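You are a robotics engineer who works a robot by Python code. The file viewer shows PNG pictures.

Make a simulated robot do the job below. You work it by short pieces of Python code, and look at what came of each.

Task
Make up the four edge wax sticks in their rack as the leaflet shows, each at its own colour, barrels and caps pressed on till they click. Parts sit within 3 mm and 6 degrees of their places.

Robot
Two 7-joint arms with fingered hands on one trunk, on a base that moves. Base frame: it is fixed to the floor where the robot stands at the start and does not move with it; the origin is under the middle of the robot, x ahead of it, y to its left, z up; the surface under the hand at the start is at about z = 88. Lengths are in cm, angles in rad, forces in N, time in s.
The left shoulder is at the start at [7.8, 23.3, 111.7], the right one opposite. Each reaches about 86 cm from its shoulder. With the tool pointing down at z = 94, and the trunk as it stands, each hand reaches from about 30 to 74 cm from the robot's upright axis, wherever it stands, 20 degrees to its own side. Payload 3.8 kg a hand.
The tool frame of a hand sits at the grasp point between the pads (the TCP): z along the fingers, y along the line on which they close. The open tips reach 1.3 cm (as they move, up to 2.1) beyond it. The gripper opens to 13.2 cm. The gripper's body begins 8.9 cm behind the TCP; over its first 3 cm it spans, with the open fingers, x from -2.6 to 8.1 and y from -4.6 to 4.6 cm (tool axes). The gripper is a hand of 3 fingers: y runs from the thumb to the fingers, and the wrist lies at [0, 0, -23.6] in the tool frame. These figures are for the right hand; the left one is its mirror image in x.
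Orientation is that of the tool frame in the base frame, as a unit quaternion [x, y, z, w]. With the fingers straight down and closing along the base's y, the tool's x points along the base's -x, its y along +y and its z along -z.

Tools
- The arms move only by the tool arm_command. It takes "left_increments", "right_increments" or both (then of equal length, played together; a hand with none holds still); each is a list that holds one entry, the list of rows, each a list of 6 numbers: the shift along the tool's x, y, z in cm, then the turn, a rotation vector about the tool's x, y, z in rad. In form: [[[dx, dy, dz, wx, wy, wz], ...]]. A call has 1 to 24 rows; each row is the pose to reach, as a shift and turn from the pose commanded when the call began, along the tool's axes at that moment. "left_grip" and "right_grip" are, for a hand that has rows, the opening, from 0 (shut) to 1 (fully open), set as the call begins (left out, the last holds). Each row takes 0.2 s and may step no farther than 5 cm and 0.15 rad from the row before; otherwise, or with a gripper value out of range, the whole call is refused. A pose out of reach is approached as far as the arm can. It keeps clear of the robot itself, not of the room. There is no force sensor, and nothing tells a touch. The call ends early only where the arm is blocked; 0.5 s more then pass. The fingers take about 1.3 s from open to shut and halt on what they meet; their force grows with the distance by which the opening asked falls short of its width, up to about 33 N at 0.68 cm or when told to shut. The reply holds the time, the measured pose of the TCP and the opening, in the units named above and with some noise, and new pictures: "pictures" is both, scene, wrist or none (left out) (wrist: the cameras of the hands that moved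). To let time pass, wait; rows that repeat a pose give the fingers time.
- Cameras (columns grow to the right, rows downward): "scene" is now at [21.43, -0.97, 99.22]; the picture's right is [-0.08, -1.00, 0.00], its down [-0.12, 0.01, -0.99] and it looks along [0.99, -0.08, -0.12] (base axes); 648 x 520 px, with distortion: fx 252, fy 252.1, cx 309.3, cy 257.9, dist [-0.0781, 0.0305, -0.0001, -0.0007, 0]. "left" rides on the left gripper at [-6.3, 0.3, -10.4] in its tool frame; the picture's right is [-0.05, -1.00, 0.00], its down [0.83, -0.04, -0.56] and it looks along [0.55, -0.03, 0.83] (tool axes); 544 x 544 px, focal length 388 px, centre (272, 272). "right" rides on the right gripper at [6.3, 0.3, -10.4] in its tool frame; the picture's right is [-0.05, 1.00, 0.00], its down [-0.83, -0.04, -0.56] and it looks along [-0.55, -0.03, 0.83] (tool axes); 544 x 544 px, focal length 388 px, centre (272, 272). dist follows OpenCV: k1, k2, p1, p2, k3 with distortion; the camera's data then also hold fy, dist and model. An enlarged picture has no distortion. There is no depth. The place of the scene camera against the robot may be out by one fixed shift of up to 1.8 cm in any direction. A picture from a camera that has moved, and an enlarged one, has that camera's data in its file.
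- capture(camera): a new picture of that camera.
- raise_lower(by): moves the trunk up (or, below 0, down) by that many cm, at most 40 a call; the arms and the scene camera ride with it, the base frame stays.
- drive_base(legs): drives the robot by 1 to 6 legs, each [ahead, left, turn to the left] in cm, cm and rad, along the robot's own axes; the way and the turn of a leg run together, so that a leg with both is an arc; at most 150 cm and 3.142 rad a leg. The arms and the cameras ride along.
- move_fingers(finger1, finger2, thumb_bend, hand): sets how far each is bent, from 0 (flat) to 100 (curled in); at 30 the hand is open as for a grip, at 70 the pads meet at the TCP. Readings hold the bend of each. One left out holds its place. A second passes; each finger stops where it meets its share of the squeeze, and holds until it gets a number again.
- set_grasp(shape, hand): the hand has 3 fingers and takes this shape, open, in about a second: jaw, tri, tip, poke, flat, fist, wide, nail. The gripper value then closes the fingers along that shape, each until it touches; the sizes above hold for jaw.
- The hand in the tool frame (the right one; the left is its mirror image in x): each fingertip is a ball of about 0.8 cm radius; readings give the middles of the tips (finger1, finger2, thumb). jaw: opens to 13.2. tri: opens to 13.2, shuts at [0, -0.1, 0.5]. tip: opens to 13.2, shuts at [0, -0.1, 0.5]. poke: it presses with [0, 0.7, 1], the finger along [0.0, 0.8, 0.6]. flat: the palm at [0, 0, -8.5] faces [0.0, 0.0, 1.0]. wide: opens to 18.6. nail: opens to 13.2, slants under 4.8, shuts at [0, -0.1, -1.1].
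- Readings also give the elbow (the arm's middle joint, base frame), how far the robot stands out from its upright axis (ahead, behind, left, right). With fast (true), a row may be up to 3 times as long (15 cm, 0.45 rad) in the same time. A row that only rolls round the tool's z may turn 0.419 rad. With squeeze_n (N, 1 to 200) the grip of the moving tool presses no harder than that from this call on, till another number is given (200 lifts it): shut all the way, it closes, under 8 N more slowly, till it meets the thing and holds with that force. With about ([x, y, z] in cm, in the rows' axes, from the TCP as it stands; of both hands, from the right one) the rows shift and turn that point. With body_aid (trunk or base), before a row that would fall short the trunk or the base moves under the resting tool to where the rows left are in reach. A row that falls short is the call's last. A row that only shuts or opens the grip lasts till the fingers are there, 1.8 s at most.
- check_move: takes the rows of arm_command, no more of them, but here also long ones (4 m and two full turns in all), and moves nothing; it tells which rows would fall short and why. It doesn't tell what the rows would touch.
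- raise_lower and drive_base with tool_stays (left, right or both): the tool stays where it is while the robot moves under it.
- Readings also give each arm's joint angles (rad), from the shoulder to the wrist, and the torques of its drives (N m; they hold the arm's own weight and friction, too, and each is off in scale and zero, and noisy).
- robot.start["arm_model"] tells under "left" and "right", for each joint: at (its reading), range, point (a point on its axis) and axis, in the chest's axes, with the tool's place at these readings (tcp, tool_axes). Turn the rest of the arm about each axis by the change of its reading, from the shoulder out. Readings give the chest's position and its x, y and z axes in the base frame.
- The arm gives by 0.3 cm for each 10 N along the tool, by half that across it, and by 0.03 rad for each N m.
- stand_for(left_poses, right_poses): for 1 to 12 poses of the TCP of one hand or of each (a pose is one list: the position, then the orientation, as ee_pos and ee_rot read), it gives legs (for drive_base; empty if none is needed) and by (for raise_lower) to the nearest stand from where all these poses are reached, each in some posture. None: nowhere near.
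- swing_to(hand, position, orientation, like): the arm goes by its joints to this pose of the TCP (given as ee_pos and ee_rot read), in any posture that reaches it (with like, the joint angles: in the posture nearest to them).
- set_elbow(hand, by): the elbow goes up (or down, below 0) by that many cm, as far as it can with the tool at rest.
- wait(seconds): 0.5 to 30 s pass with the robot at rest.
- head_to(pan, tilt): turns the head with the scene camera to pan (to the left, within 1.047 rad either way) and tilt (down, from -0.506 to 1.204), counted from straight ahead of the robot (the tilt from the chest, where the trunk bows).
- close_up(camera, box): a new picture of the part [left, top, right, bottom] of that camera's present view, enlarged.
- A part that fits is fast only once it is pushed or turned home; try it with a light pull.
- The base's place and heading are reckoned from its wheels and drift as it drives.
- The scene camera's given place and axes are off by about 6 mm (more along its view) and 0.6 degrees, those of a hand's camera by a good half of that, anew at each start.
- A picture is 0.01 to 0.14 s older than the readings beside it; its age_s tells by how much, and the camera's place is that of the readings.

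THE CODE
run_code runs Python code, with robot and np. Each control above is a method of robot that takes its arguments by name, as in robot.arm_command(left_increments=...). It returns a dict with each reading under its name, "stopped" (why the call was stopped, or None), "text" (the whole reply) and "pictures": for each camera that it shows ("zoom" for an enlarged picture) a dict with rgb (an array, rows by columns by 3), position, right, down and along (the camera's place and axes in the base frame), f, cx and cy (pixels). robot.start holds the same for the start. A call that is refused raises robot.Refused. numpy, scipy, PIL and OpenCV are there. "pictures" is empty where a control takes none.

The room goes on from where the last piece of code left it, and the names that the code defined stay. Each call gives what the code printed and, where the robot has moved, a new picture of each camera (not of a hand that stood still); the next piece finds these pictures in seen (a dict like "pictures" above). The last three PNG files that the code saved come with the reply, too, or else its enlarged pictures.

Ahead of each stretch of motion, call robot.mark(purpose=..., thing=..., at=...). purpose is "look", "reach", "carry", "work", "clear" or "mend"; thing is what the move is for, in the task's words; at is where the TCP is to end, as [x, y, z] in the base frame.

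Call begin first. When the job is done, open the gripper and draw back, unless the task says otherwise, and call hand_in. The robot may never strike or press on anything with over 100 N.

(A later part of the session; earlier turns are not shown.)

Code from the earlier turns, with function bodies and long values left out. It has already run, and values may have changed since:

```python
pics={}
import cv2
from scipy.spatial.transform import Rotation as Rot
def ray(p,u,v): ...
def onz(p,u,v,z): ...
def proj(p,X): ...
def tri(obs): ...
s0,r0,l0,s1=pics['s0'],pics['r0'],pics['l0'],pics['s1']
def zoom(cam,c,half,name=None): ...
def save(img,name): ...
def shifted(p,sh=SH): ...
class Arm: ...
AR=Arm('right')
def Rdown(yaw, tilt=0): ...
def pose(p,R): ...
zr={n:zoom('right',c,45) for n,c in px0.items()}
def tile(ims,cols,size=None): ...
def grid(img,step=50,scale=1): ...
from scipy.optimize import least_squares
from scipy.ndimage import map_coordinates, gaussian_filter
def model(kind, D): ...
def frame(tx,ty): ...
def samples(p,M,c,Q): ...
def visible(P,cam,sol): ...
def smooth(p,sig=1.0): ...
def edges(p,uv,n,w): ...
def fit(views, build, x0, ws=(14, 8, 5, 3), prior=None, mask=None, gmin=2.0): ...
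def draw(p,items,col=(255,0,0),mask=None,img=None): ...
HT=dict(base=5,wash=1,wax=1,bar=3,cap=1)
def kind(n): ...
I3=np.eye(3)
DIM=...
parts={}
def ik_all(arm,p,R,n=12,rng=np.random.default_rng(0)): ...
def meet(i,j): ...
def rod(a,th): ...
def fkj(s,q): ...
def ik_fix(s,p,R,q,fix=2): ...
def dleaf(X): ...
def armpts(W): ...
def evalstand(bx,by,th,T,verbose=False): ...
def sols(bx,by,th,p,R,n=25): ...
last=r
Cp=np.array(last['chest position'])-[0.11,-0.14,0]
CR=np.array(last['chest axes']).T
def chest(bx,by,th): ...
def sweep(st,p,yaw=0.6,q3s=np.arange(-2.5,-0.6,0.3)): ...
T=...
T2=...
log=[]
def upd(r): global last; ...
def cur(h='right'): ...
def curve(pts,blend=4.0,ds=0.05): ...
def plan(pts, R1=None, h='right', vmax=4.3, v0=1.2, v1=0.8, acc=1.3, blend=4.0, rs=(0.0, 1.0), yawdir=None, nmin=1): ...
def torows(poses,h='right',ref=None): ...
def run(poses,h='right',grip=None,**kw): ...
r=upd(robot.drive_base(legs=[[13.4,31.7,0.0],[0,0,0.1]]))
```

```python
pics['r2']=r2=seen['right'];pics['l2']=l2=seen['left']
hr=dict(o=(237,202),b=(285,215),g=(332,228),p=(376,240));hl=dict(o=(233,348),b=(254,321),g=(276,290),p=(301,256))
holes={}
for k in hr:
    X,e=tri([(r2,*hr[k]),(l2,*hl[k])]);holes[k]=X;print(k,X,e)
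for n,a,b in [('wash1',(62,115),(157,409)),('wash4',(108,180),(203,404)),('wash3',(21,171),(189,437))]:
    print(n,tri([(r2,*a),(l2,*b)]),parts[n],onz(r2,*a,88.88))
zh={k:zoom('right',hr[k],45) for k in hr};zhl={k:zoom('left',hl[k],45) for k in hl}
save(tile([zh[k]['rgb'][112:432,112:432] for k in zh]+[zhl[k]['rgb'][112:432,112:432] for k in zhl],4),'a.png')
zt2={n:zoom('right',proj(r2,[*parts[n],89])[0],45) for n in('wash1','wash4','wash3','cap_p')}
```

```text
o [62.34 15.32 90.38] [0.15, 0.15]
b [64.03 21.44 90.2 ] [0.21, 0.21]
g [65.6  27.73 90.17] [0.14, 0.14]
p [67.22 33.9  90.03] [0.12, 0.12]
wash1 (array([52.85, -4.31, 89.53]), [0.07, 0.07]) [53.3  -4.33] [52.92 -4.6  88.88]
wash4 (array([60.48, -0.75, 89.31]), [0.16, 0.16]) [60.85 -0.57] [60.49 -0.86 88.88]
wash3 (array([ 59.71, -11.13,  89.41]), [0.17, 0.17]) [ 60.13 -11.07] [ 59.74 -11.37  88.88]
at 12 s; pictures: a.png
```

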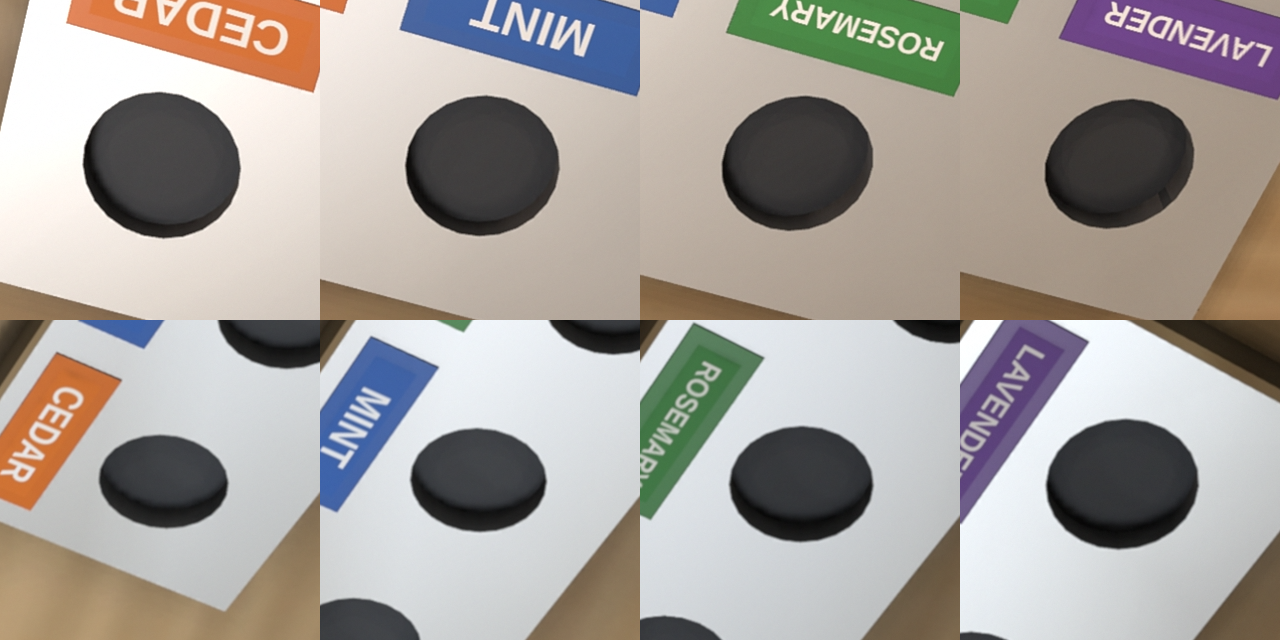

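```python
def chest_now():
    return np.array(last['chest position']),np.array(last['chest axes']).T
def fkw(q,arm=AR):
    C,CRb=chest_now();p,R,pts,ax=fkj(arm,np.array(q,float));return CRb@p+C,CRb@R,pts@CRb.T+C,ax@CRb.T
def swivel(W):
    u=W[5]-W[1];u/=np.linalg.norm(u);up=np.array([0,0,1.])-u*u[2];up/=np.linalg.norm(up);rt=np.cross(u,up);e=W[3]-W[1]
    return np.arctan2(e@rt,e@up)
def ik_sw(p,R,phi,q,iters=60):
    q=np.array(q,float)
    for it in range(iters):
        a,b,W,ax=fkw(q);s=swivel(W);e=np.r_[p-a,20*Rot.from_matrix(R@b.T).as_rotvec(),20*(phi-s)]
        if np.linalg.norm(e)<0.01:return q,W
        J=np.vstack([np.cross(ax,a-W).T,20*ax.T,np.zeros(7)])
        for i in range(4):
            d=q.copy();d[i]+=1e-4;J[6,i]=20*(swivel(fkw(d)[2])-s)/1e-4
        dq=np.linalg.solve(J.T@J+0.3*np.eye(7),J.T@e);q+=dq*min(1,0.4/max(abs(dq).max(),1e-9));q[3]=max(q[3],0.25)
    return None,None
def dleaf(X):
    a=np.array([34.8,87.7]);b=np.array([49.8,114.3]);Q=X[:,[0,2]];t=np.clip((Q-a)@(b-a)/((b-a)@(b-a)),0,1)
    d=np.linalg.norm(Q-a-t[:,None]*(b-a),axis=1);dy=np.maximum(np.maximum(14.0-X[:,1],X[:,1]-58),0);return np.hypot(d,dy)
def marg(q): return float(min((q-AR.rng[:,0]).min(),(AR.rng[:,1]-q).min()))
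q=last['right_joint angles'];a,b,W,ax=fkw(q);print(a,cur()[0],'swivel',np.degrees(swivel(W)),W[1])
for n in parts: parts[n]=parts[n]+[-0.38,-0.28]
for n,p in [('P',[67.2,33.9,91.5]),('P+',[67.2,33.9,101]),('O',[62.3,15.3,91.5]),('via',[60,2,101]),('base_p',[*parts['base_p'],90]),('base_o+',[*parts['base_o'],97]),('wax_g',[*parts['wax_g'],93]),('base_b',[*parts['base_b'],90]),('wax_o+',[*parts['wax_o'],99])]:
    print(n)
    for phi in (0,15,30,45,60):
        q,W=ik_sw(np.array(p),Rdown(1.31),np.radians(phi),[2.0,0.7,-2.0,1.5,2.2,-1.3,0.])
        if q is not None:print('  ',phi,q,'m %.2f cl %.1f'%(marg(q),dleaf(armpts(W)).min()),W[3])
```

```text
[ 48.5   19.27 125.38] [ 48.65  19.27 125.35] swivel 93.90607352399145 [ 18.19   8.37 120.37]
P
   0 [ 2.23  0.13 -2.72  1.12  3.14 -0.88 -2.4 ] m -0.28 cl 12.5 [ 45.07  22.47 131.68]
   15 [ 2.17  0.25 -2.5   1.12  2.81 -0.91 -2.22] m 0.05 cl 12.8 [ 46.71  19.22 131.22]
   30 [ 2.08  0.35 -2.28  1.13  2.5  -0.98 -2.06] m 0.29 cl 12.8 [ 48.18  16.1  129.81]
   45 [ 1.98  0.42 -2.04  1.13  2.22 -1.08 -1.94] m 0.52 cl 12.2 [ 49.37  13.35 127.54]
   60 [ 1.85  0.47 -1.8   1.14  1.97 -1.21 -1.86] m 0.77 cl 9.9 [ 50.2   11.17 124.54]
P+
   0 [ 2.39  0.2  -2.7   1.12  3.14 -1.05 -2.41] m -0.28 cl 18.1 [ 42.93  21.43 136.86]
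   15 [ 2.32  0.32 -2.48  1.13  2.84 -1.07 -2.24] m 0.02 cl 18.4 [ 44.63  18.2  136.4 ]
   30 [ 2.23  0.42 -2.25  1.13  2.56 -1.13 -2.09] m 0.30 cl 18.2 [ 46.31  15.18 134.98]
   45 [ 2.12  0.49 -2.01  1.14  2.3  -1.23 -1.97] m 0.56 cl 17.6 [ 47.84  12.58 132.7 ]
   60 [ 1.99  0.53 -1.75  1.14  2.06 -1.35 -1.88] m 0.65 cl 15.3 [ 49.12  10.62 129.68]
O
   0 [ 2.37  0.47 -2.9   1.7   3.14 -0.55 -2.73] m -0.33 cl 11.1 [ 44.45  12.58 138.98]
   15 [ 2.31  0.65 -2.7   1.71  2.67 -0.6  -2.36] m -0.13 cl 11.2 [ 45.21   7.1  138.26]
   30 [ 2.21  0.81 -2.47  1.71  2.29 -0.72 -2.1 ] m 0.09 cl 11.2 [ 45.74   1.91 136.13]
   45 [ 2.05  0.95 -2.2   1.72  2.02 -0.9  -1.94] m 0.36 cl 11.1 [ 46.04  -2.62 132.69]
   60 [ 1.84  1.04 -1.88  1.73  1.82 -1.09 -1.85] m 0.68 cl 10.9 [ 46.08  -6.19 128.13]
via
   0 [ 2.61  0.71 -3.19  1.8   3.14 -0.7  -3.03] m -0.62 cl 18.8 [ 38.81   5.28 145.48]
   15 [ 2.6   0.91 -3.01  1.8   2.75 -0.74 -2.72] m -0.45 cl 18.8 [ 37.98  -0.46 144.72]
   30 [ 2.55  1.1  -2.8   1.81  2.42 -0.85 -2.47] m -0.24 cl 18.8 [ 37.33  -5.85 142.48]
   45 [ 2.41  1.28 -2.53  1.81  2.16 -1.02 -2.29] m 0.04 cl 18.8 [ 36.91 -10.56 138.9 ]
   60 [ 2.15  1.42 -2.12  1.83  1.97 -1.21 -2.17] m 0.45 cl 18.8 [ 36.79 -14.3  134.1 ]
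base_p
   0 [ 2.49  1.02 -3.45  2.08  3.14 -0.26 -3.47] m -0.89 cl 25.0 [ 38.6   -5.34 141.6 ]
   15 [ 2.57  1.23 -3.36  2.08  2.34 -0.36 -2.75] m -0.80 cl 25.2 [ 34.84 -10.67 140.76]
   30 [ 2.63  1.44 -3.27  2.07  1.96 -0.56 -2.46] m -0.71 cl 25.2 [ 31.05 -15.43 138.3 ]
   45 [ 2.68  1.66 -3.17  2.07  1.76 -0.78 -2.36] m -0.60 cl 25.2 [ 27.49 -19.29 134.41]
   60 [ 2.5   1.87 -2.84  2.08  1.61 -1.01 -2.32] m -0.28 cl 25.2 [ 24.38 -22.06 129.29]
base_o+
   0 [ 2.82  0.87 -3.62  2.37  3.14 -0.27 -3.42] m -1.05 cl 22.6 [ 32.52  -0.63 148.51]
   15 [ 2.95  1.08 -3.57  2.37  2.36 -0.37 -2.68] m -1.01 cl 22.6 [ 28.81  -6.75 147.56]
   30 [ 3.09  1.3  -3.56  2.36  2.   -0.58 -2.37] m -1.00 cl 22.6 [ 25.32 -12.41 144.79]
   45 [ 3.29  1.51 -3.62  2.35  1.83 -0.82 -2.24] m -1.05 cl 22.6 [ 22.28 -17.24 140.4 ]
   60 [ 3.73  1.71 -3.91  2.32  1.72 -1.07 -2.18] m -1.35 cl 22.6 [ 19.86 -20.94 134.59]
wax_g
   0 [ 2.72  1.23 -3.89  1.96  3.14 -0.42 -3.84] m -1.33 cl 32.3 [ 31.31 -11.51 142.63]
   15 [ 2.97  1.38 -3.94  1.94  2.56 -0.49 -3.34] m -1.37 cl 32.8 [ 26.07 -15.04 141.79]
   30 [ 3.33  1.52 -4.1   1.93  2.18 -0.65 -3.04] m -1.53 cl 33.5 [ 21.06 -18.22 139.33]
   45 [ 3.89  1.62 -4.45  1.91  1.95 -0.85 -2.88] m -1.89 cl 34.2 [ 16.6  -20.92 135.35]
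   60 [ 4.63  1.62 -4.98  1.91  1.79 -1.08 -2.79] m -2.42 cl 34.4 [ 13.03 -23.04 130.01]
base_b
   0 [ 2.49  1.37 -3.72  1.64  3.14 -0.55 -3.88] m -1.16 cl 31.8 [ 32.72 -15.07 137.42]
   15 [ 2.7   1.53 -3.73  1.62  2.67 -0.6  -3.53] m -1.16 cl 32.3 [ 28.11 -17.86 136.7 ]
   30 [ 3.06  1.68 -3.88  1.6   2.3  -0.72 -3.27] m -1.31 cl 33.0 [ 23.68 -20.28 134.61]
   45 [ 3.95  1.78 -4.55  1.57  2.04 -0.9  -3.11] m -1.99 cl 34.3 [ 19.53 -22.31 131.07]
   60 [ 5.08  1.71 -5.46  1.6   1.85 -1.1  -3.01] m -2.90 cl 34.0 [ 16.11 -24.04 126.29]
wax_o+
   0 [ 2.02  1.22 -3.2   0.8   3.14 -1.19 -3.63] m -0.63 cl 28.7 [ 40.55 -12.56 130.87]
   15 [ 2.01  1.32 -2.95  0.8   2.86 -1.21 -3.52] m -0.52 cl 29.8 [ 38.91 -14.33 130.55]
   30 [ 1.95  1.41 -2.65  0.8   2.59 -1.25 -3.42] m -0.42 cl 30.5 [ 37.38 -16.02 129.63]
   45 [ 1.82  1.49 -2.29  0.81  2.32 -1.32 -3.33] m -0.33 cl 30.6 [ 36.04 -17.56 128.1 ]
   60 [ 1.59  1.54 -1.83  0.82  2.07 -1.41 -3.26] m -0.26 cl 30.4 [ 34.98 -18.85 125.98]
at 12 s; pictures: none, as the robot has not moved
```

```python
RAD=dict(base=1.6,wash=1.15,wax=1.15,bar=1.6,cap=1.7);HH=dict(base=2.1,wash=0.9,wax=4.3,bar=5.06,cap=2.5)
TRAY=np.array([onz(r0,*uv,89.0)[:2] for uv in [(93,128),(461,115),(414,339),(146,346)]])+[-0.38,-0.28]
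intray=set(parts)
def fingerpts(w):
    # rough finger model in the tool frame, height h above the tip centres: (x,y,h,r)
    o=[]
    for x,sg in((1.2,1),(-1.2,1),(0,-1)):
        for h,dy,r in[(0,0,0.85),(1,0.4,0.95),(2,0.8,1.0),(3,1.2,1.1),(4,1.5,1.2),(5,1.7,1.2),(6,1.8,1.2)]: o.append((x,sg*(w/2+0.8+dy),h,r))
    return np.array(o)
def clearance(n,yaw,w,htip):
    F=fingerpts(w);R=Rdown(yaw);P=parts[n]+(R[:2,:2]@F[:,:2].T).T;z=htip+F[:,2];best=(9,None)
    for m in intray-{n}:
        k=kind(m)
        for r,h in [(RAD[k],HH[k])]+([(0.3,6.3)] if k=='base' else []):
            d=np.hypot(np.maximum(np.linalg.norm(P-parts[m],axis=1)-r,0),np.maximum(z-h,0))-F[:,3]
            if d.min()<best[0]:best=(d.min(),m)
    for i in range(4):
        a,b=TRAY[i],TRAY[(i+1)%4];u=(b-a)/np.linalg.norm(b-a);dd=abs((P-a)@[-u[1],u[0]])
        d=np.hypot(np.maximum(dd-0.4,0),np.maximum(z-1.3,0))-F[:,3]
        if d.min()<best[0]:best=(d.min(),'rim')
    return best
def yawtab(n,w,htip): print(n,' '.join(f'{y}:{clearance(n,np.radians(y),w,htip)[0]:.1f}' for y in range(-90,151,15)))
for n in('base_p','base_g','base_b','base_o'):yawtab(n,5.0,1.45)
ps=plan([[50,0,122],[*parts['base_p'],108],[*parts['base_p'],99]],Rdown(np.radians(45)),blend=8)
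print(len(ps));print(robot.check_move(right_increments=[torows(ps)])['text'])
```

```text
base_p -90:0.8 -75:-0.2 -60:-0.6 -45:-0.2 -30:0.8 -15:0.1 0:-1.1 15:-1.1 30:-1.1 45:-0.4 60:0.8 75:0.9 90:-0.2 105:-0.7 120:-0.4 135:-0.7 150:-0.3
base_g -90:-1.0 -75:-1.0 -60:-1.0 -45:-1.0 -30:0.1 -15:0.7 0:0.5 15:0.3 30:-0.8 45:-1.1 60:-0.9 75:-1.1 90:-1.0 105:-1.0 120:-0.9 135:-0.3 150:-0.3
base_b -90:0.1 -75:-0.1 -60:-0.1 -45:-0.5 -30:-0.7 -15:-0.7 0:-0.7 15:-0.7 30:-0.7 45:-0.2 60:0.5 75:0.5 90:0.1 105:-0.2 120:-0.7 135:-0.7 150:-0.7
base_o -90:1.1 -75:1.2 -60:1.1 -45:0.2 -30:0.1 -15:0.2 0:0.1 15:0.8 30:1.6 45:1.0 60:1.0 75:1.0 90:1.1 105:1.0 120:1.0 135:1.1 150:0.3
14
every row is in reach
right fingertips at the last pose, as now bent (base frame): [[41.3, -6.8, 98.5], [43.0, -5.1, 98.5], [52.7, -16.5, 98.6]]
at 12 s; pictures: scene
```

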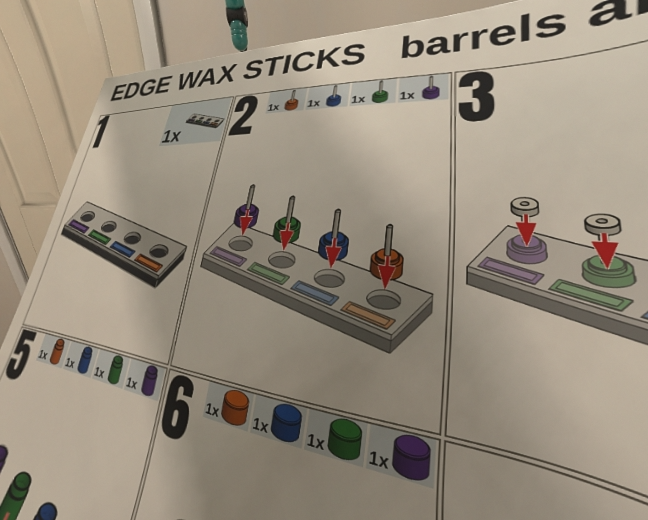

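```python
print(seen['scene']['position'])
robot.mark(purpose='look',thing='parts in the tray',at=[47.4,-11.2,97])
r=upd(robot.head_to(pan=-0.76,tilt=0.4));print(r['text'][-60:])
robot.mark(purpose='reach',thing='purple base',at=[*parts['base_p'],90.2])
ps=plan([[50,1,122],[*parts['base_p'],107],[*parts['base_p'],97.5]],Rdown(np.radians(68)),blend=8)
r=run(ps,grip=5.0/13.2);print(r['right_fingertips'],r['right_bend'],r['chest position'])
```

```text
[ 35.37  35.85 107.84]
], [0.1337, 0.0126, 0.9909]]
head pan, tilt: [-0.759, 0.401]
[14 rows] t 16.6 pos [ 47.32 -11.2   97.65] err [-0.1  -0.01  0.15] rot err [-0.001, -0.003, -0.003] w 4.99 q [1.232, 2.011, -1.3, 2.142, 1.798, -1.25, -2.251] elbow [21.0, -22.44, 129.85]
[[1.22, 3.15, 0.44], [-1.24, 3.22, 0.47], [-0.02, -3.36, 0.38]] [55.0, 55.0, 55.0] [11.91, 31.34, 118.33]
at 17 s; pictures: scene, right
```

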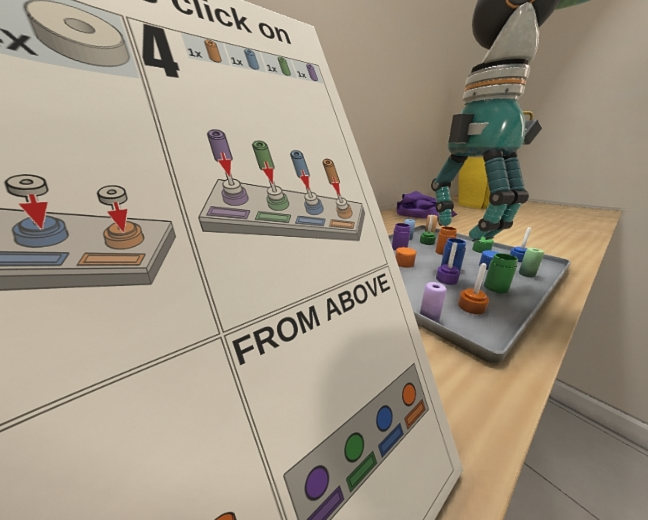

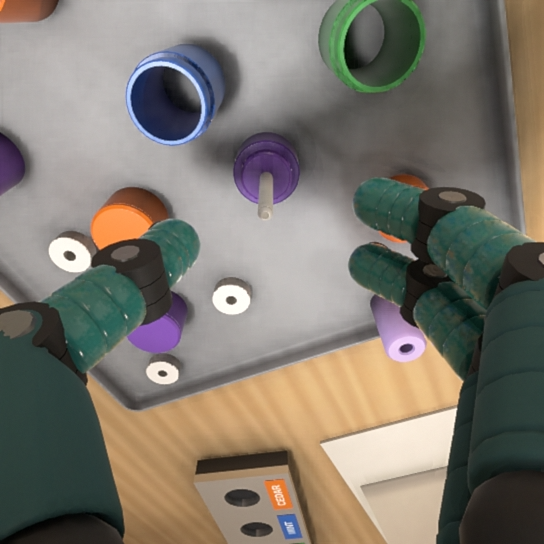

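```python
pics['r3']=r3=seen['right'];pics['s3']=seen['scene']
zs=zoom('scene',(485,190),105)
ZT=88.0
def ztop(k): return DIM[k][HT[k]]
def zoomat(cam,X,rad,p=None,minhalf=45):
    p=seen[cam] if p is None else p
    uv=proj(p,X)[0];dist=(np.array(X)-p['position'])@p['along']
    return zoom(cam,uv,max(minhalf,int(rad/dist*p['f']*1.15)))
def fitpart(p,k,c0,free='xyz',ws=(30,20,12,7,4,3),mask=None,Q=None,D=None):
    D=DIM[k] if D is None else D;Q=I3 if Q is None else Q;c0=np.array(c0,float)
    if free=='xy': b=lambda x:(model(k,D),np.r_[x,c0[2]],Q);x0=c0[:2]
    elif free=='xyz': b=lambda x:(model(k,D),x,Q);x0=c0
    else: b=lambda x:(model(k,D),x[:3],frame(x[3],x[4])@Q);x0=np.r_[c0,0,0]
    x,e,m=fit(p if isinstance(p,list) else [p],b,x0,ws=ws,mask=mask)
    return b(x),e,m
z3={};ims=[]
for n in ['base_p','bar_b','bar_g','wash1','wash4','wash3']:
    k=kind(n);c=np.r_[parts[n],ZT];z3[n]=p=zoomat('right',c+[0,0,ztop(k)/2],max(2.2,ztop(k)*0.55))
    it,e,m=fitpart(p,k,c,'xy');it,e,m=fitpart(p,k,it[1],'xyz',ws=(8,5,3))
    print(n,c,it[1],round(e,2),m);ims.append(draw(p,[it]))
save(tile(ims,3),'a.png');save(zs['rgb'],'b.png')
```

```text
base_p [ 47.42 -11.19  88.  ] [ 47.77 -11.19  88.06] 0.48 363
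bar_b [ 49.   -16.06  88.  ] [ 49.34 -16.07  88.1 ] 0.57 280
bar_g [ 41.53 -14.63  88.  ] [ 41.77 -14.68  87.86] 1.26 120
wash1 [52.92 -4.61 88.  ] [53.25 -4.72 88.2 ] 0.54 209
wash4 [60.47 -0.85 88.  ] [60.76 -1.02 88.24] 0.64 205
wash3 [ 59.75 -11.35  88.  ] [ 59.65 -11.5   87.76] 0.85 63
at 17 s; pictures: a.png, b.png
```

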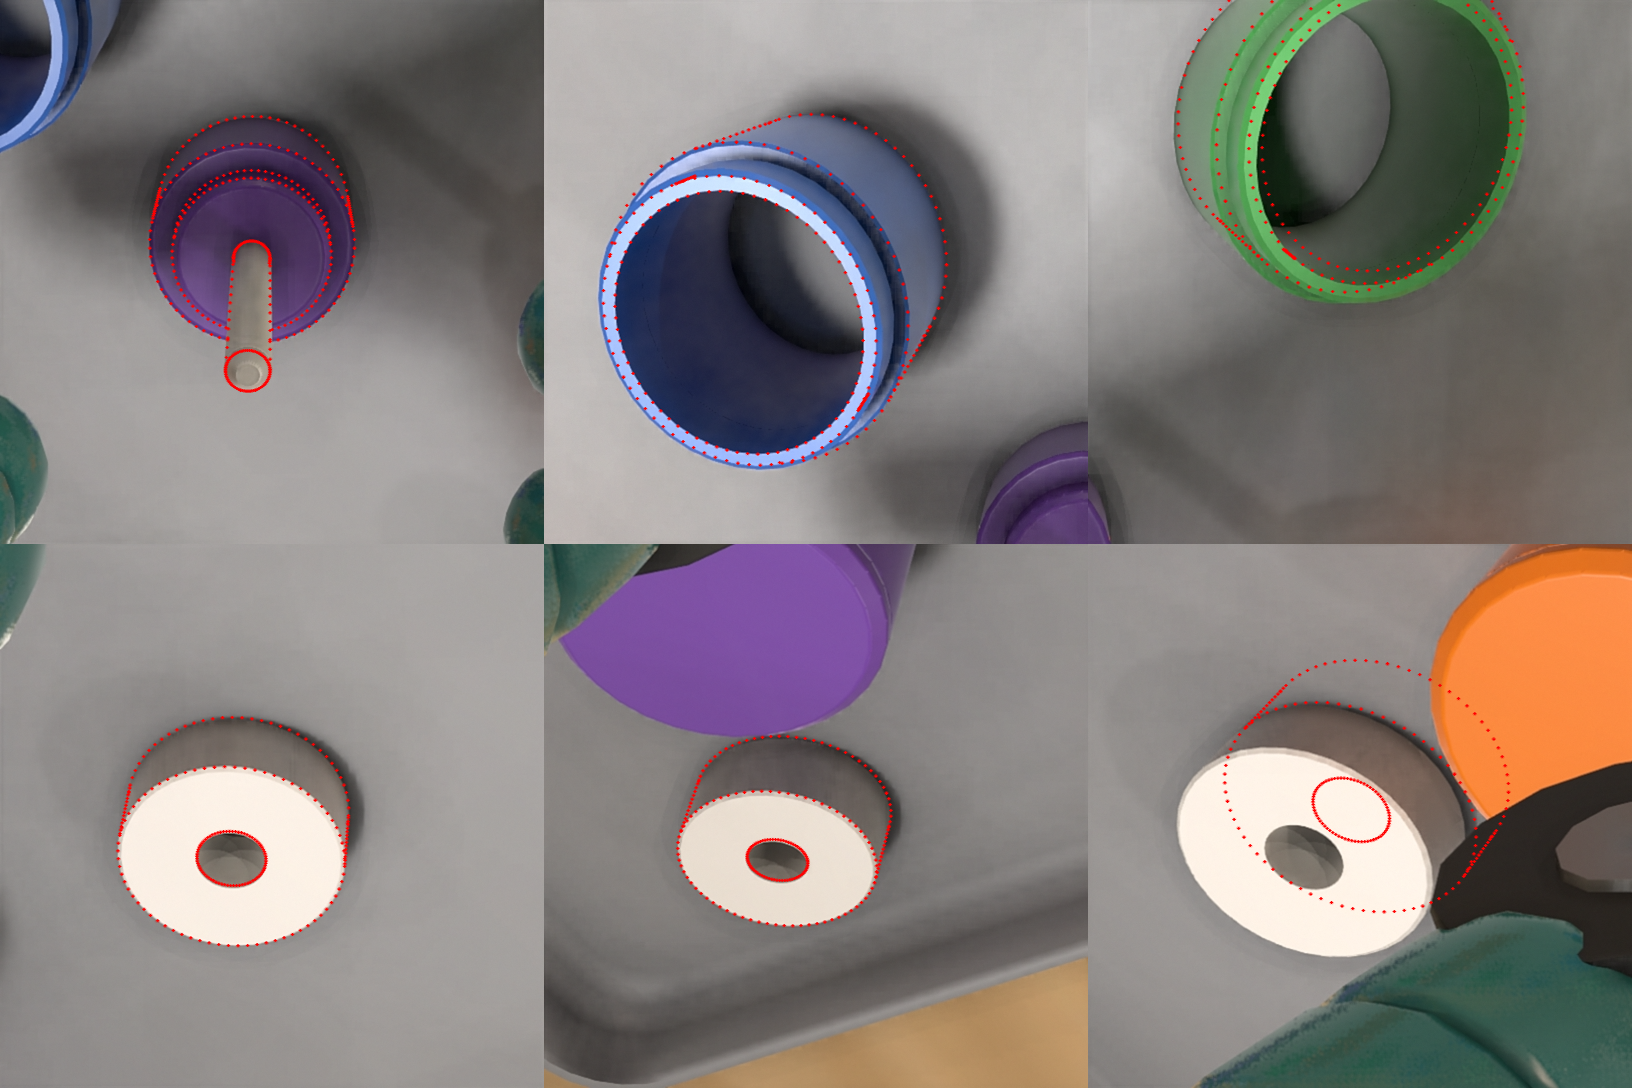

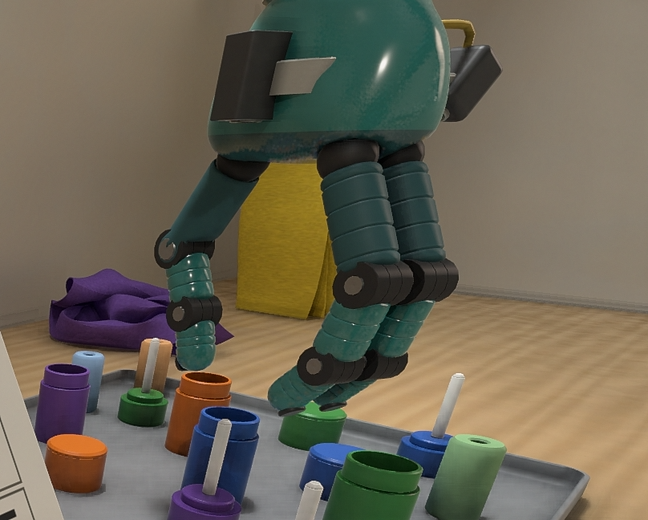

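```python
p,R=cur();tips=np.array(last['right_fingertips'])@R.T+p
def spherepts(pz,c,r,n=48):
    o=np.array(pz['position']);d=c-o;L=np.linalg.norm(d);d/=L;u=np.cross(d,pz['down']);u/=np.linalg.norm(u);v=np.cross(d,u);a=np.arange(n)*2*np.pi/n
    return c-d*r*r/L+r*np.sqrt(1-r*r/L/L)*(np.cos(a)[:,None]*u+np.sin(a)[:,None]*v)
ims=[];ztip3=[]
for t in tips:
    z=zoomat('right',t,1.6);ztip3.append(z);im=z['rgb'].copy()
    for u in proj(z,spherepts(z,t,0.8)):cv2.circle(im,(int(u[0]),int(u[1])),2,(255,0,0),-1)
    ims.append(im)
save(tile(ims,3),'a.png')
print(R.T@(r3['position']-p),R.T@r3['right'],R.T@r3['down'],R.T@r3['along'])
for nm,l in (('r0',robot.start),):
    pp=np.array(l['right_ee_pos']);RR=Rot.from_quat(l['right_ee_rot']).as_matrix();print(RR.T@(r0['position']-pp),np.round(RR.T@r0['along'],4).tolist(),np.round(R.T@r3['along'],4).tolist())
```

```text
[  6.3    0.16 -10.25] [-0.05  1.   -0.  ] [-0.83 -0.04 -0.56] [-0.56 -0.03  0.83]
[  6.27   0.18 -10.35] [-0.5555, -0.0311, 0.831] [-0.5559, -0.0259, 0.8308]
at 17 s; pictures: a.png
```

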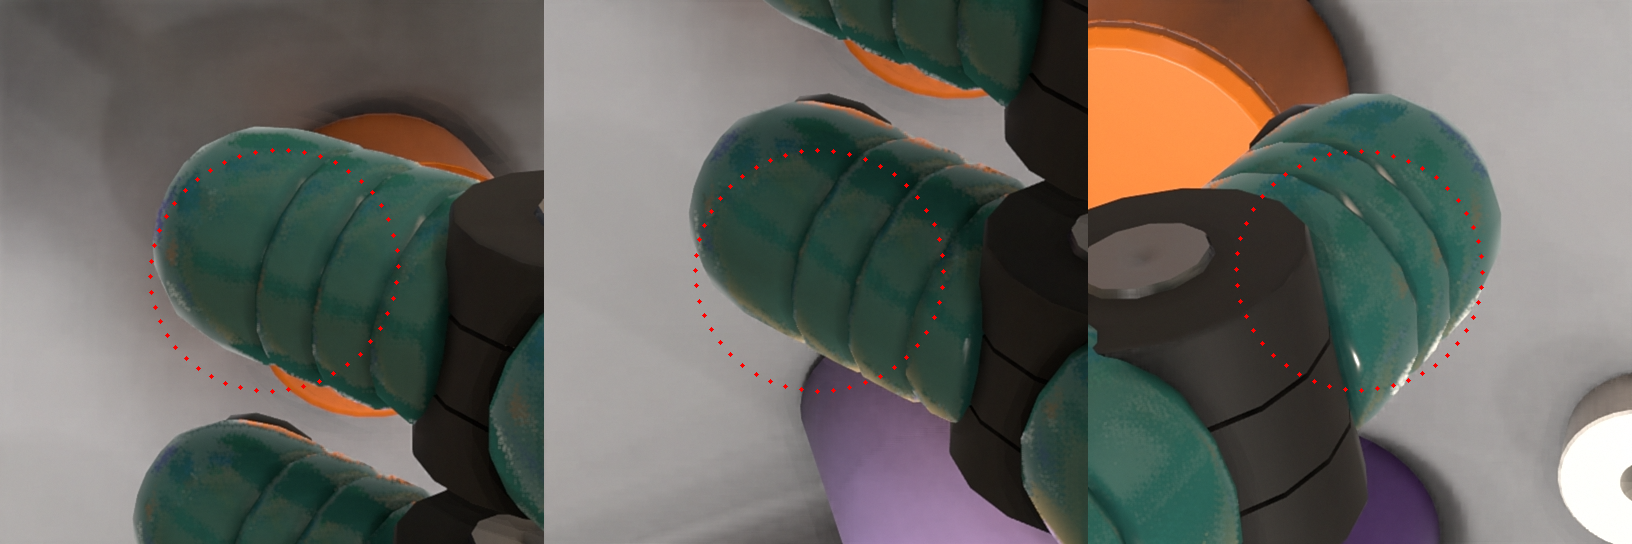

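```python
def camR(p):
    M=np.array([p['right'],p['down'],p['along']],float).T;U,_,V=np.linalg.svd(M);return U@V
OBS=[] # (view id, epoch, name, kind, camera pos, camera R, point in camera frame, sigma angle, height of ref point)
def addobs(vid,ep,n,k,p,it):
    h=ztop(k)*0.6 if k!='hole' else 0
    X=it[1]+[0,0,h];OBS.append((vid,ep,n,k,np.array(p['position'],float),camR(p),camR(p).T@(X-p['position']),0.6/p['f'],h))
for n in zr:
    k=kind(n);it,e,m=fitpart(zr[n],k,np.r_[parts[n]+[0.38,0.28],88],'xyz',ws=(6,4,3));addobs('r0',0,n,k,zr[n],it)
    print(n,it[1],round(e,2),end=' | ')
print()
for n in zt2:
    k=kind(n);it,e,m=fitpart(zt2[n],k,np.r_[parts[n],88],'xy',ws=(12,8,5));it,e,m=fitpart(zt2[n],k,it[1],'xyz',ws=(5,3));addobs('r2',1,n,k,zt2[n],it);print(n,it[1],round(e,2))
for n in ['base_p','bar_b','wash1','wash4','wash3']:
    k=kind(n);it,e,m=fitpart(z3[n],k,np.r_[parts[n]+[0.33,-0.1],88.15],'xyz',ws=(14,8,5,3));addobs('r3',1,n,k,z3[n],it);print(n,it[1],round(e,2))
# mount as stated (mean of the readings)
MS=[]
for l,pc in((robot.start,r0),(log[0],None),(last,r3)):
    if pc is None:continue
    pp=np.array(l['right_ee_pos']);RR=Rot.from_quat(l['right_ee_rot']).as_matrix();MS.append((RR.T@(pc['position']-pp),RR.T@camR(pc)))
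l=[x for x in log if x['t']>11][0];pp=np.array(l['right_ee_pos']);RR=Rot.from_quat(l['right_ee_rot']).as_matrix();MS.append((RR.T@(r2['position']-pp),RR.T@camR(r2)))
for a,b in MS:print(a,np.round(Rot.from_matrix(b).as_rotvec(),4).tolist())
r=robot.capture(camera='right');print(r['pictures']['right']['position'],np.round(r['pictures']['right']['along'],4).tolist(),r3['position'],np.round(r3['along'],4).tolist(),list(r.keys()))
```

```text
base_b [ 42.87 -30.09  87.95] 0.56 | wax_g [ 40.14 -23.34  88.04] 0.2 | bar_g [ 41.9  -14.35  88.02] 0.32 | base_o [42.2  -5.92 87.98] 0.36 | wax_p [44.63  0.56 87.99] 0.24 | cap_b [ 45.15 -21.82  88.  ] 0.38 | base_p [ 47.82 -10.91  87.95] 0.4 | cap_g [ 49.16 -29.44  88.08] 0.36 | bar_b [ 49.4  -15.78  87.97] 0.39 | wash1 [53.22 -4.37 88.12] 0.45 | wash2 [ 54.55 -27.42  88.18] 0.39 | bar_o [ 53.65 -22.15  87.88] 0.47 | cap_o [ 55.54 -11.27  88.04] 0.28 | cap_p [58.12 -5.1  88.01] 0.31 | wash3 [ 60.09 -11.07  88.04] 0.36 | wash4 [60.79 -0.59 88.07] 0.39 | base_g [ 58.88 -25.1   87.83] 0.52 | bar_p [ 60.57 -17.08  87.81] 0.41 | wax_o [ 61.87 -31.92  88.04] 0.29 | wax_b [ 63.1  -24.01  88.01] 0.31 | 
wash1 [52.9  -4.57 88.26] 0.39
wash4 [60.6  -0.98 87.88] 0.32
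wash3 [ 59.71 -11.32  88.21] 0.44
cap_p [57.79 -5.43 88.05] 0.33
base_p [ 47.77 -11.19  88.06] 0.48
bar_b [ 49.51 -16.09  87.45] 0.91
wash1 [53.25 -4.72 88.2 ] 0.54
wash4 [60.76 -1.02 88.24] 0.63
wash3 [ 60.03 -11.42  88.24] 0.57
[  6.27   0.18 -10.35] [-0.4508, -0.4793, 1.5696]
[  6.3    0.16 -10.25] [-0.4556, -0.4752, 1.5697]
[  6.38   0.26 -10.32] [-0.4547, -0.4781, 1.5721]
[ 44.76 -16.97 107.9 ] [0.2361, 0.5046, -0.8304] [ 44.76 -16.97 107.9 ] [0.2361, 0.5046, -0.8304] ['stopped', 'text', 'taken', 'pictures']
at 17 s; pictures: none, as the robot has not moved
```

```python
def score(p,it,mask=None):
    M,c,Q=it;P,T,cam=samples(p,M,c,Q);v=visible(P,cam,M[2]);W=P@Q.T+c
    if mask is not None:v&=mask(p,W,P)
    uv=proj(p,W);t=proj(p,W+0.01*T@Q.T)-uv;t/=np.linalg.norm(t,axis=1)[:,None]+1e-9;n=np.stack([-t[:,1],t[:,0]],1)
    H_,W_=p['rgb'].shape[:2];v&=(uv[:,0]>3)&(uv[:,1]>3)&(uv[:,0]<W_-4)&(uv[:,1]<H_-4)
    return uv[v],n[v]
def gscore(p,uv,n,sig=1.5):
    im=smooth(p,sig);a=uv+n*sig;b=uv-n*sig
    V=np.stack([map_coordinates(im[...,c],[a[...,1],a[...,0]],order=1,mode='nearest')-map_coordinates(im[...,c],[b[...,1],b[...,0]],order=1,mode='nearest') for c in range(3)],-1)
    return np.minimum(np.linalg.norm(V,axis=-1),25).mean(-1)
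def coarse(p,k,c,span=0.6,mask=None,Q=None,D=None,step=0.04):
    # slide the model in x,y and keep the best edge score
    D=DIM[k] if D is None else D;Q=I3 if Q is None else Q;c=np.array(c,float);M=model(k,D)
    P,T,cam=samples(p,M,c,Q);v=visible(P,cam,M[2]);W=P@Q.T+c
    if mask is not None:v&=mask(p,W,P)
    W=W[v];uv=proj(p,W);t=proj(p,W+0.01*T[v]@Q.T)-uv;t/=np.linalg.norm(t,axis=1)[:,None]+1e-9;n=np.stack([-t[:,1],t[:,0]],1)
    g=np.arange(-span,span+1e-6,step);G=np.array([(a,b,0) for a in g for b in g])
    U=proj(p,(W[None]+G[:,None]).reshape(-1,3)).reshape(len(G),-1,2)
    s=gscore(p,U,n[None],3.0);return c+G[s.argmax()]
def locate(p,k,c,span=0.6,mask=None,free='xyz',Q=None,D=None):
    c=coarse(p,k,c,span,mask,Q,D);it,e,m=fitpart(p,k,c,'xy',ws=(8,5),mask=mask,Q=Q,D=D)
    if free!='xy':it,e,m=fitpart(p,k,it[1],'xyz',ws=(7,4,3),mask=mask,Q=Q,D=D)
    if free=='all':it,e,m=fitpart(p,k,it[1],'all',ws=(6,4,3),mask=mask,Q=Q,D=D)
    return it,e,m
OBS=[o for o in OBS if not(o[0]=='r3' and o[2]=='bar_b')]
it,e,m=locate(z3['bar_b'],'bar',np.r_[parts['bar_b'],88.1]);print(it[1],e);addobs('r3',1,'bar_b','bar',z3['bar_b'],it)
MT=np.array([6.31,0.24,-10.33]);MR=Rot.from_rotvec([-0.4537,-0.4775,1.5705]).as_matrix()
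_r=np.array([-0.05,1,0]);print(MR.T)
TIPOBS=[(ztip3[0],(273,246),[1.2,3.19,0.46]),(ztip3[1],(265,220),[-1.2,3.19,0.46]),(ztip3[2],(294,213),[0,-3.36,0.40])]
KINDS=['base','wash','wax','bar','cap','hole']
def bundle(sp=0.03,sr=0.001):
    names=sorted({o[2] for o in OBS});views=sorted({o[0] for o in OBS});ni={n:i for i,n in enumerate(names)};vi={v:i for i,v in enumerate(views)}
    N=len(names);V=len(views);x0=np.zeros(6+3+2+6+2*N+6*V);x0[9]=88;x0[10]=90
    for o in OBS:x0[17+2*ni[o[2]]:19+2*ni[o[2]]]=(o[4]+o[5]@o[6])[:2]
    def f(x,split=False):
        dt,dR=x[:3],Rot.from_rotvec(x[3:6]).as_matrix();out=[];PV=x[17+2*N:].reshape(V,6);RV=Rot.from_rotvec(PV[:,3:]).as_matrix()
        for vid,ep,n,k,cp,cR,Xc,sg,h in OBS:
            X=np.r_[x[17+2*ni[n]:19+2*ni[n]],(x[10] if k=='hole' or n.startswith('rack') else x[9])+h]
            if ep==0:X=X+[x[6]-x[8]*(X[1]+15),x[7]+x[8]*(X[0]-50),0]
            j=vi[vid];Y=(RV[j]@cR@dR).T@(X-(cp+PV[j,:3]+cR@dt))
            out.append(np.r_[(Y[:2]/Y[2]-Xc[:2]/Xc[2])/sg,(np.log(Y[2]/Xc[2])-x[11+KINDS.index(k)])/0.003])
        for z,uv,t in TIPOBS:
            Y=dR.T@(MR.T@(np.array(t)-MT)-dt);out.append(np.r_[(Y[:2]/Y[2]-(np.array(uv)-[z['cx'],z['cy']])/z['f'])/(0.045/12),0])
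        if split:return np.array(out)
        return np.r_[np.ravel(out),dt/0.3,x[3:6]/0.005,x[6:8]/1,x[8]/0.02,(x[10]-90)/2,x[11:17]/0.01,(PV[:,:3]/sp).ravel(),(PV[:,3:]/sr).ravel()]
    r=least_squares(f,x0,loss='soft_l1',x_scale='jac');x=r.x;sd=np.sqrt(np.diag(np.linalg.inv(r.jac.T@r.jac)))
    print('dt(tool)',MR@x[:3],sd[:3],'rot',np.round(x[3:6],4).tolist(),'odo',x[6:8],round(x[8],4),'ztray',x[9:11],sd[9:11],'scale',np.round(x[11:17],4).tolist(),'cost',round(r.cost,1),len(OBS))
    return x,{n:x[17+2*i:19+2*i] for n,i in ni.items()},f(x,True),{v:x[17+2*N+6*j:23+2*N+6*j] for v,j in vi.items()}
x,PP,rs,PV=bundle();print(PP['base_p']);print(rs[-12:]);print({k:np.round(v,4).tolist() for k,v in PV.items()})
```

```text
[ 49.34 -16.07  88.1 ] 0.5591355678059963
[[-0.05  1.   -0.  ]
 [-0.83 -0.04 -0.56]
 [-0.56 -0.03  0.83]]
dt(tool) [-0.05 -0.17 -0.35] [0.04 0.04 0.1 ] rot [-0.0032, 0.006, -0.0054] odo [0.01 0.29] 0.0025 ztray [88.53 90.  ] [0.1 2. ] scale [-0.0056, 0.0012, -0.0025, -0.0051, -0.0022, -0.0] cost 9.1 29
[ 47.86 -11.16]
[[-0.12  0.02  0.08]
 [ 0.13  0.02 -2.38]
 [ 0.4   0.07 -0.23]
 [-0.33 -0.02 -0.18]
 [ 0.11  0.14 -0.25]
 [ 0.1   0.19  0.72]
 [ 0.11  0.17  1.48]
 [-0.21 -0.36  0.81]
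 [-0.04 -0.11  0.08]
 [-0.08 -1.31  0.  ]
 [-0.15  0.28  0.  ]
 [-0.18  1.04  0.  ]]
{'r0': [-0.0, -0.0002, -0.0059, -0.0002, 0.0002, -0.0], 'r2': [0.0045, 0.0042, 0.0055, 0.0002, -0.0003, 0.0005], 'r3': [-0.0045, -0.0039, 0.0004, 0.0001, 0.0002, -0.0002]}
at 17 s; pictures: none, as the robot has not moved
```

```python
s3=pics['s3'];z=zoom('scene',(462,240),54);im=z['rgb'].copy()
bp=np.r_[PP['base_p'],88.53]
for t in tips:
    for u in proj(z,spherepts(z,t,0.78)):cv2.circle(im,(int(u[0]),int(u[1])),1,(255,0,0),-1)
im=draw(z,[(model('base',DIM['base']),bp,I3),(model('bar',DIM['bar']),np.r_[PP['bar_b'],88.53],I3)],img=im)
save(cv2.resize(im,None,fx=2,fy=2,interpolation=cv2.INTER_CUBIC),'a.png');print(z['position'],z['f'],proj(z,tips)*2,proj(z,bp+[0,0,6.29])*2)
```

```text
[ 33.26  25.35 106.89] 1402.1 [[805.93 453.73]
 [638.81 476.03]
 [308.17 316.01]] [[418.14 559.08]]
at 17 s; pictures: a.png
```

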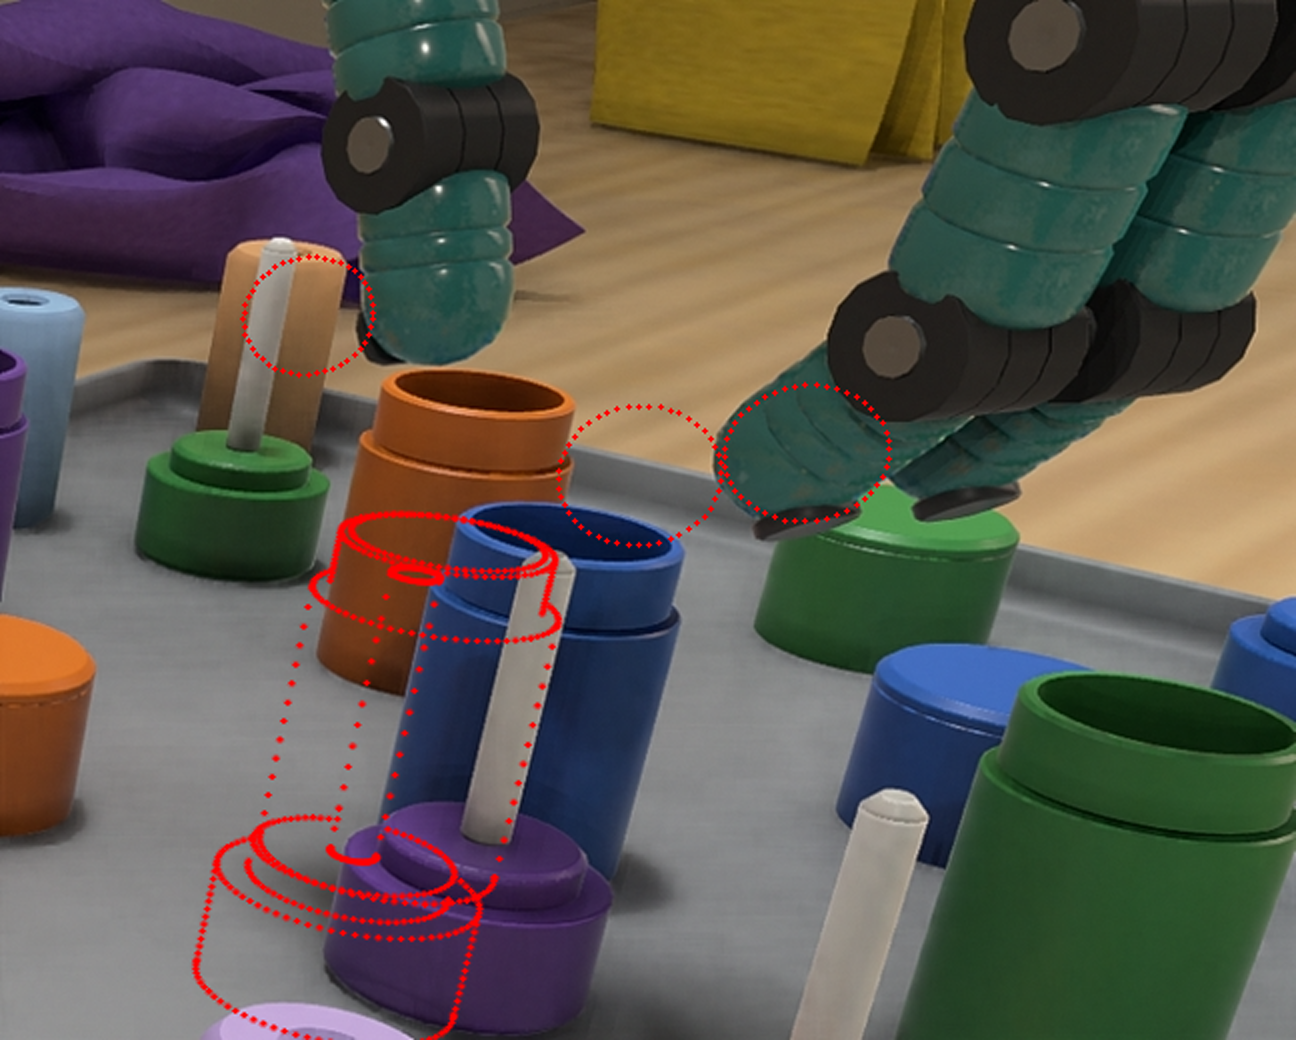

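```python
CAL=dict(dt=x[:3].copy(),dR=Rot.from_rotvec(x[3:6]).as_matrix());ZT=88.45
def cal(p):
    if p.get('cal'):return p
    q=dict(p);cR=camR(p);q['position']=np.array(p['position'])+cR@CAL['dt'];M=cR@CAL['dR'];q['right'],q['down'],q['along']=M.T;q['cal']=True;q['raw']=p;return q
def toolof(p):
    p=p.get('raw',p);R=camR(p)@MR.T;return np.array(p['position'])-R@MT,R
TRAY=TRAY+(PP['base_p']-parts['base_p'])
parts={n:PP[n].copy() for n in parts}
def fingerpts(w):
    o=[]
    for x in(1.2,-1.2):
        for h,dy,r in[(0,0,0.8),(0.55,0.9,0.85),(1.1,1.8,0.95),(2.1,2.05,0.9),(3.1,2.3,0.9),(4.1,2.5,1.05),(5.5,2.1,1.05)]:o.append((x,w/2+0.72+dy,h,r))
    for h,dy,r in[(0,0,0.8),(0.75,0.5,0.85),(1.5,1.0,0.95),(2.5,1.5,0.9),(3.4,2.0,0.9),(4.3,2.5,1.05),(5.5,2.1,1.05)]:o.append((0,-(w/2+0.88+dy),h,r))
    return np.array(o)
def clearance(n,yaw,w,htip):
    F=fingerpts(w);R=Rdown(yaw);P=parts[n]+(R[:2,:2]@(F[:,:2]-[0,0.1]).T).T;z=htip+F[:,2];best=(9,None)
    for m in intray-{n}:
        k=kind(m)
        for r,h in [(RAD[k],HH[k])]+([(0.3,6.3)] if k=='base' else []):
            d=np.hypot(np.maximum(np.linalg.norm(P-parts[m],axis=1)-r,0),np.maximum(z-h,0))-F[:,3]
            if d.min()<best[0]:best=(d.min(),m)
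    for i in range(4):
        a,b=TRAY[i],TRAY[(i+1)%4];u=(b-a)/np.linalg.norm(b-a);dd=abs((P-a)@[-u[1],u[0]])
        d=np.hypot(np.maximum(dd-0.5,0),np.maximum(z-1.0,0))-F[:,3]
        if d.min()<best[0]:best=(d.min(),'rim')
    return best
def yawtab(n,w,htip,ys=range(-120,121,10)): print(n,' '.join(f'{y}:{clearance(n,np.radians(y),w,htip)[0]:.1f}' for y in ys))
for n in('base_p','base_g','base_b','base_o'):yawtab(n,4.0,1.45)
print([(y,clearance('base_p',np.radians(y),4.0,1.45)) for y in (60,64,68,72,76)])
print(toolof(r3),cur())
zoom('scene',(490,330),60);
```

```text
base_p -120:-0.3 -110:0.4 -100:0.6 -90:0.8 -80:0.1 -70:-0.4 -60:-0.7 -50:-0.4 -40:0.0 -30:0.9 -20:0.6 -10:-0.1 0:-0.9 10:-0.9 20:-0.9 30:-0.9 40:-0.6 50:0.1 60:0.5 70:0.5 80:0.6 90:-0.1 100:-0.6 110:-0.7 120:-0.4
base_g -120:-0.9 -110:-0.9 -100:-0.9 -90:-0.9 -80:-0.9 -70:-0.9 -60:-0.9 -50:-0.9 -40:-0.5 -30:0.1 -20:0.4 -10:0.6 0:0.3 10:0.5 20:0.1 30:-0.7 40:-0.9 50:-0.9 60:-0.9 70:-0.9 80:-0.9 90:-0.9 100:-0.9 110:-0.9 120:-0.8
base_b -120:-0.1 -110:-0.6 -100:-0.8 -90:-0.6 -80:-0.6 -70:-0.8 -60:-0.6 -50:-0.1 -40:-0.2 -30:-0.3 -20:-0.4 -10:-0.4 0:-0.4 10:-0.4 20:-0.3 30:-0.3 40:-0.0 50:0.3 60:0.7 70:0.7 80:0.2 90:-0.1 100:-0.1 110:-0.0 120:-0.2
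base_o -120:0.5 -110:0.5 -100:0.8 -90:1.3 -80:1.4 -70:1.5 -60:1.2 -50:0.4 -40:-0.1 -30:-0.1 -20:0.3 -10:-0.1 0:-0.0 10:0.5 20:1.3 30:1.5 40:0.9 50:0.7 60:0.8 70:0.8 80:0.8 90:0.8 100:0.8 110:0.8 120:0.8
[(60, (np.float64(0.45334916982745566), 'base_o')), (64, (np.float64(0.4288167009955428), 'base_o')), (68, (np.float64(0.45844057027434526), 'base_o')), (72, (np.float64(0.5407608623975908), 'base_o')), (76, (np.float64(0.671860285826759), 'base_o'))]
(array([ 47.36, -11.21,  97.57]), array([[-0.38, -0.93,  0.  ],
       [-0.93,  0.38,  0.  ],
       [-0.  , -0.  , -1.  ]])) (array([ 47.32, -11.2 ,  97.65]), array([[-0.38, -0.93,  0.  ],
       [-0.93,  0.38, -0.  ],
       [-0.  , -0.  , -1.  ]]))
at 17 s; pictures: 081_zoom.png
```

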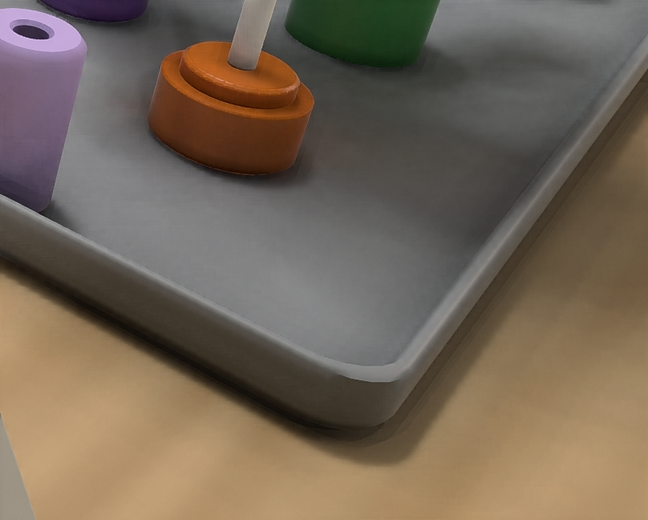

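```python
NOW={}
def snap():
    NOW['r']=cal(robot.capture(camera='right')['pictures']['right']);return NOW['r']
def cur(h='right'):
    if h=='right':return toolof(NOW['r'])
    return np.array(last[h+'_ee_pos'],float),Rot.from_quat(last[h+'_ee_rot']).as_matrix()
MSAMP=list(MS)
def upd(r):
    global last
    last=r;log.append({k:v for k,v in r.items() if k not in('pictures','text')})
    if r.get('stopped'):print('STOPPED',r['stopped'])
    c=snap()['raw'];pp=np.array(r['right_ee_pos']);RR=Rot.from_quat(r['right_ee_rot']).as_matrix();Rt=camR(c)@MR.T
    MSAMP.append((Rt.T@(c['position']-pp),RR.T@camR(c)))
    return r
def zr_at(X,rad,minhalf=45): return cal(zoomat('right',X,rad,NOW['r'],minhalf))
def fmask(p,W,P):
    # hide model points that lie behind the fingers
    pt,R=cur();T=np.array(last['right_fingertips']);S=[]
    for i,t in enumerate(T):
        ch=[(0,0,0.9),(0.55,0.9,0.95),(1.1,1.8,1.25),(2.1,2.05,1.0),(3.1,2.3,1.0),(4.1,2.5,1.35),(5.5,2.1,1.2)] if i<2 else [(0,0,0.9),(0.75,-0.5,0.95),(1.5,-1.0,1.25),(2.5,-1.5,1.0),(3.4,-2.0,1.0),(4.3,-2.5,1.35),(5.5,-2.1,1.2)]
        S+=[(pt+R@(t+[0,dy,-h]),r) for h,dy,r in ch]
    o=np.array(p['position']);d=W-o;L=np.linalg.norm(d,axis=1);d=d/L[:,None];v=np.ones(len(W),bool)
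    for c,r in S:
        t=d@(c-o);v&=~((np.linalg.norm((c-o)-d*t[:,None],axis=1)<r)&(t<L+r))
    return v
def intool(it):
    p,R=cur();return R.T@(it[1]-p),R.T@it[2][:,2]
snap()
GC=dict(base=0.08,bar=0.08,cap=0.08,wax=0.13,wash=0.13);TZ=0.45
def grasp_pose(n,yaw,htip):
    R=Rdown(np.radians(yaw));return np.r_[parts[n],ZT+htip+TZ]-R@[0,GC[kind(n)],0],R
g,R=grasp_pose('base_p',74,1.45)
r=run(plan([g+[0,0,5],g],R,vmax=2.0,v0=1.0,v1=0.5,acc=0.6,blend=2,rs=(0,0.3)),grip=4.0/13.2);print(r['right_fingertips'])
c=np.r_[parts['base_p'],ZT];z=zr_at(c+[0,0,2.5],3.2);it,e,m=locate(z,'base',c,0.4,fmask);print(it[1],e,m,intool(it))
save(draw(z,[it],mask=fmask),'a.png');addobs('g1',1,'base_p','base',z['raw'],locate(z['raw'],'base',c-[0.1,0,0.35],0.4,fmask)[0])
```

```text
[6 rows] t 18.2 pos [ 47.95 -11.29  90.21] err [ 0.01 -0.1  -0.14] rot err [-0.001, 0.001, -0.001] w 4.07 q [1.11, 1.895, -1.379, 2.105, 1.658, -1.079, -2.3] elbow [24.11, -22.65, 127.55]
[[1.19, 2.74, 0.52], [-1.21, 2.79, 0.45], [0.03, -2.94, 0.46]]
[ 47.79 -11.26  88.51] 0.5514369057587344 333 (array([0.02, 0.16, 1.7 ]), array([ 0.,  0., -1.]))
at 18 s; pictures: scene, right, a.png
```

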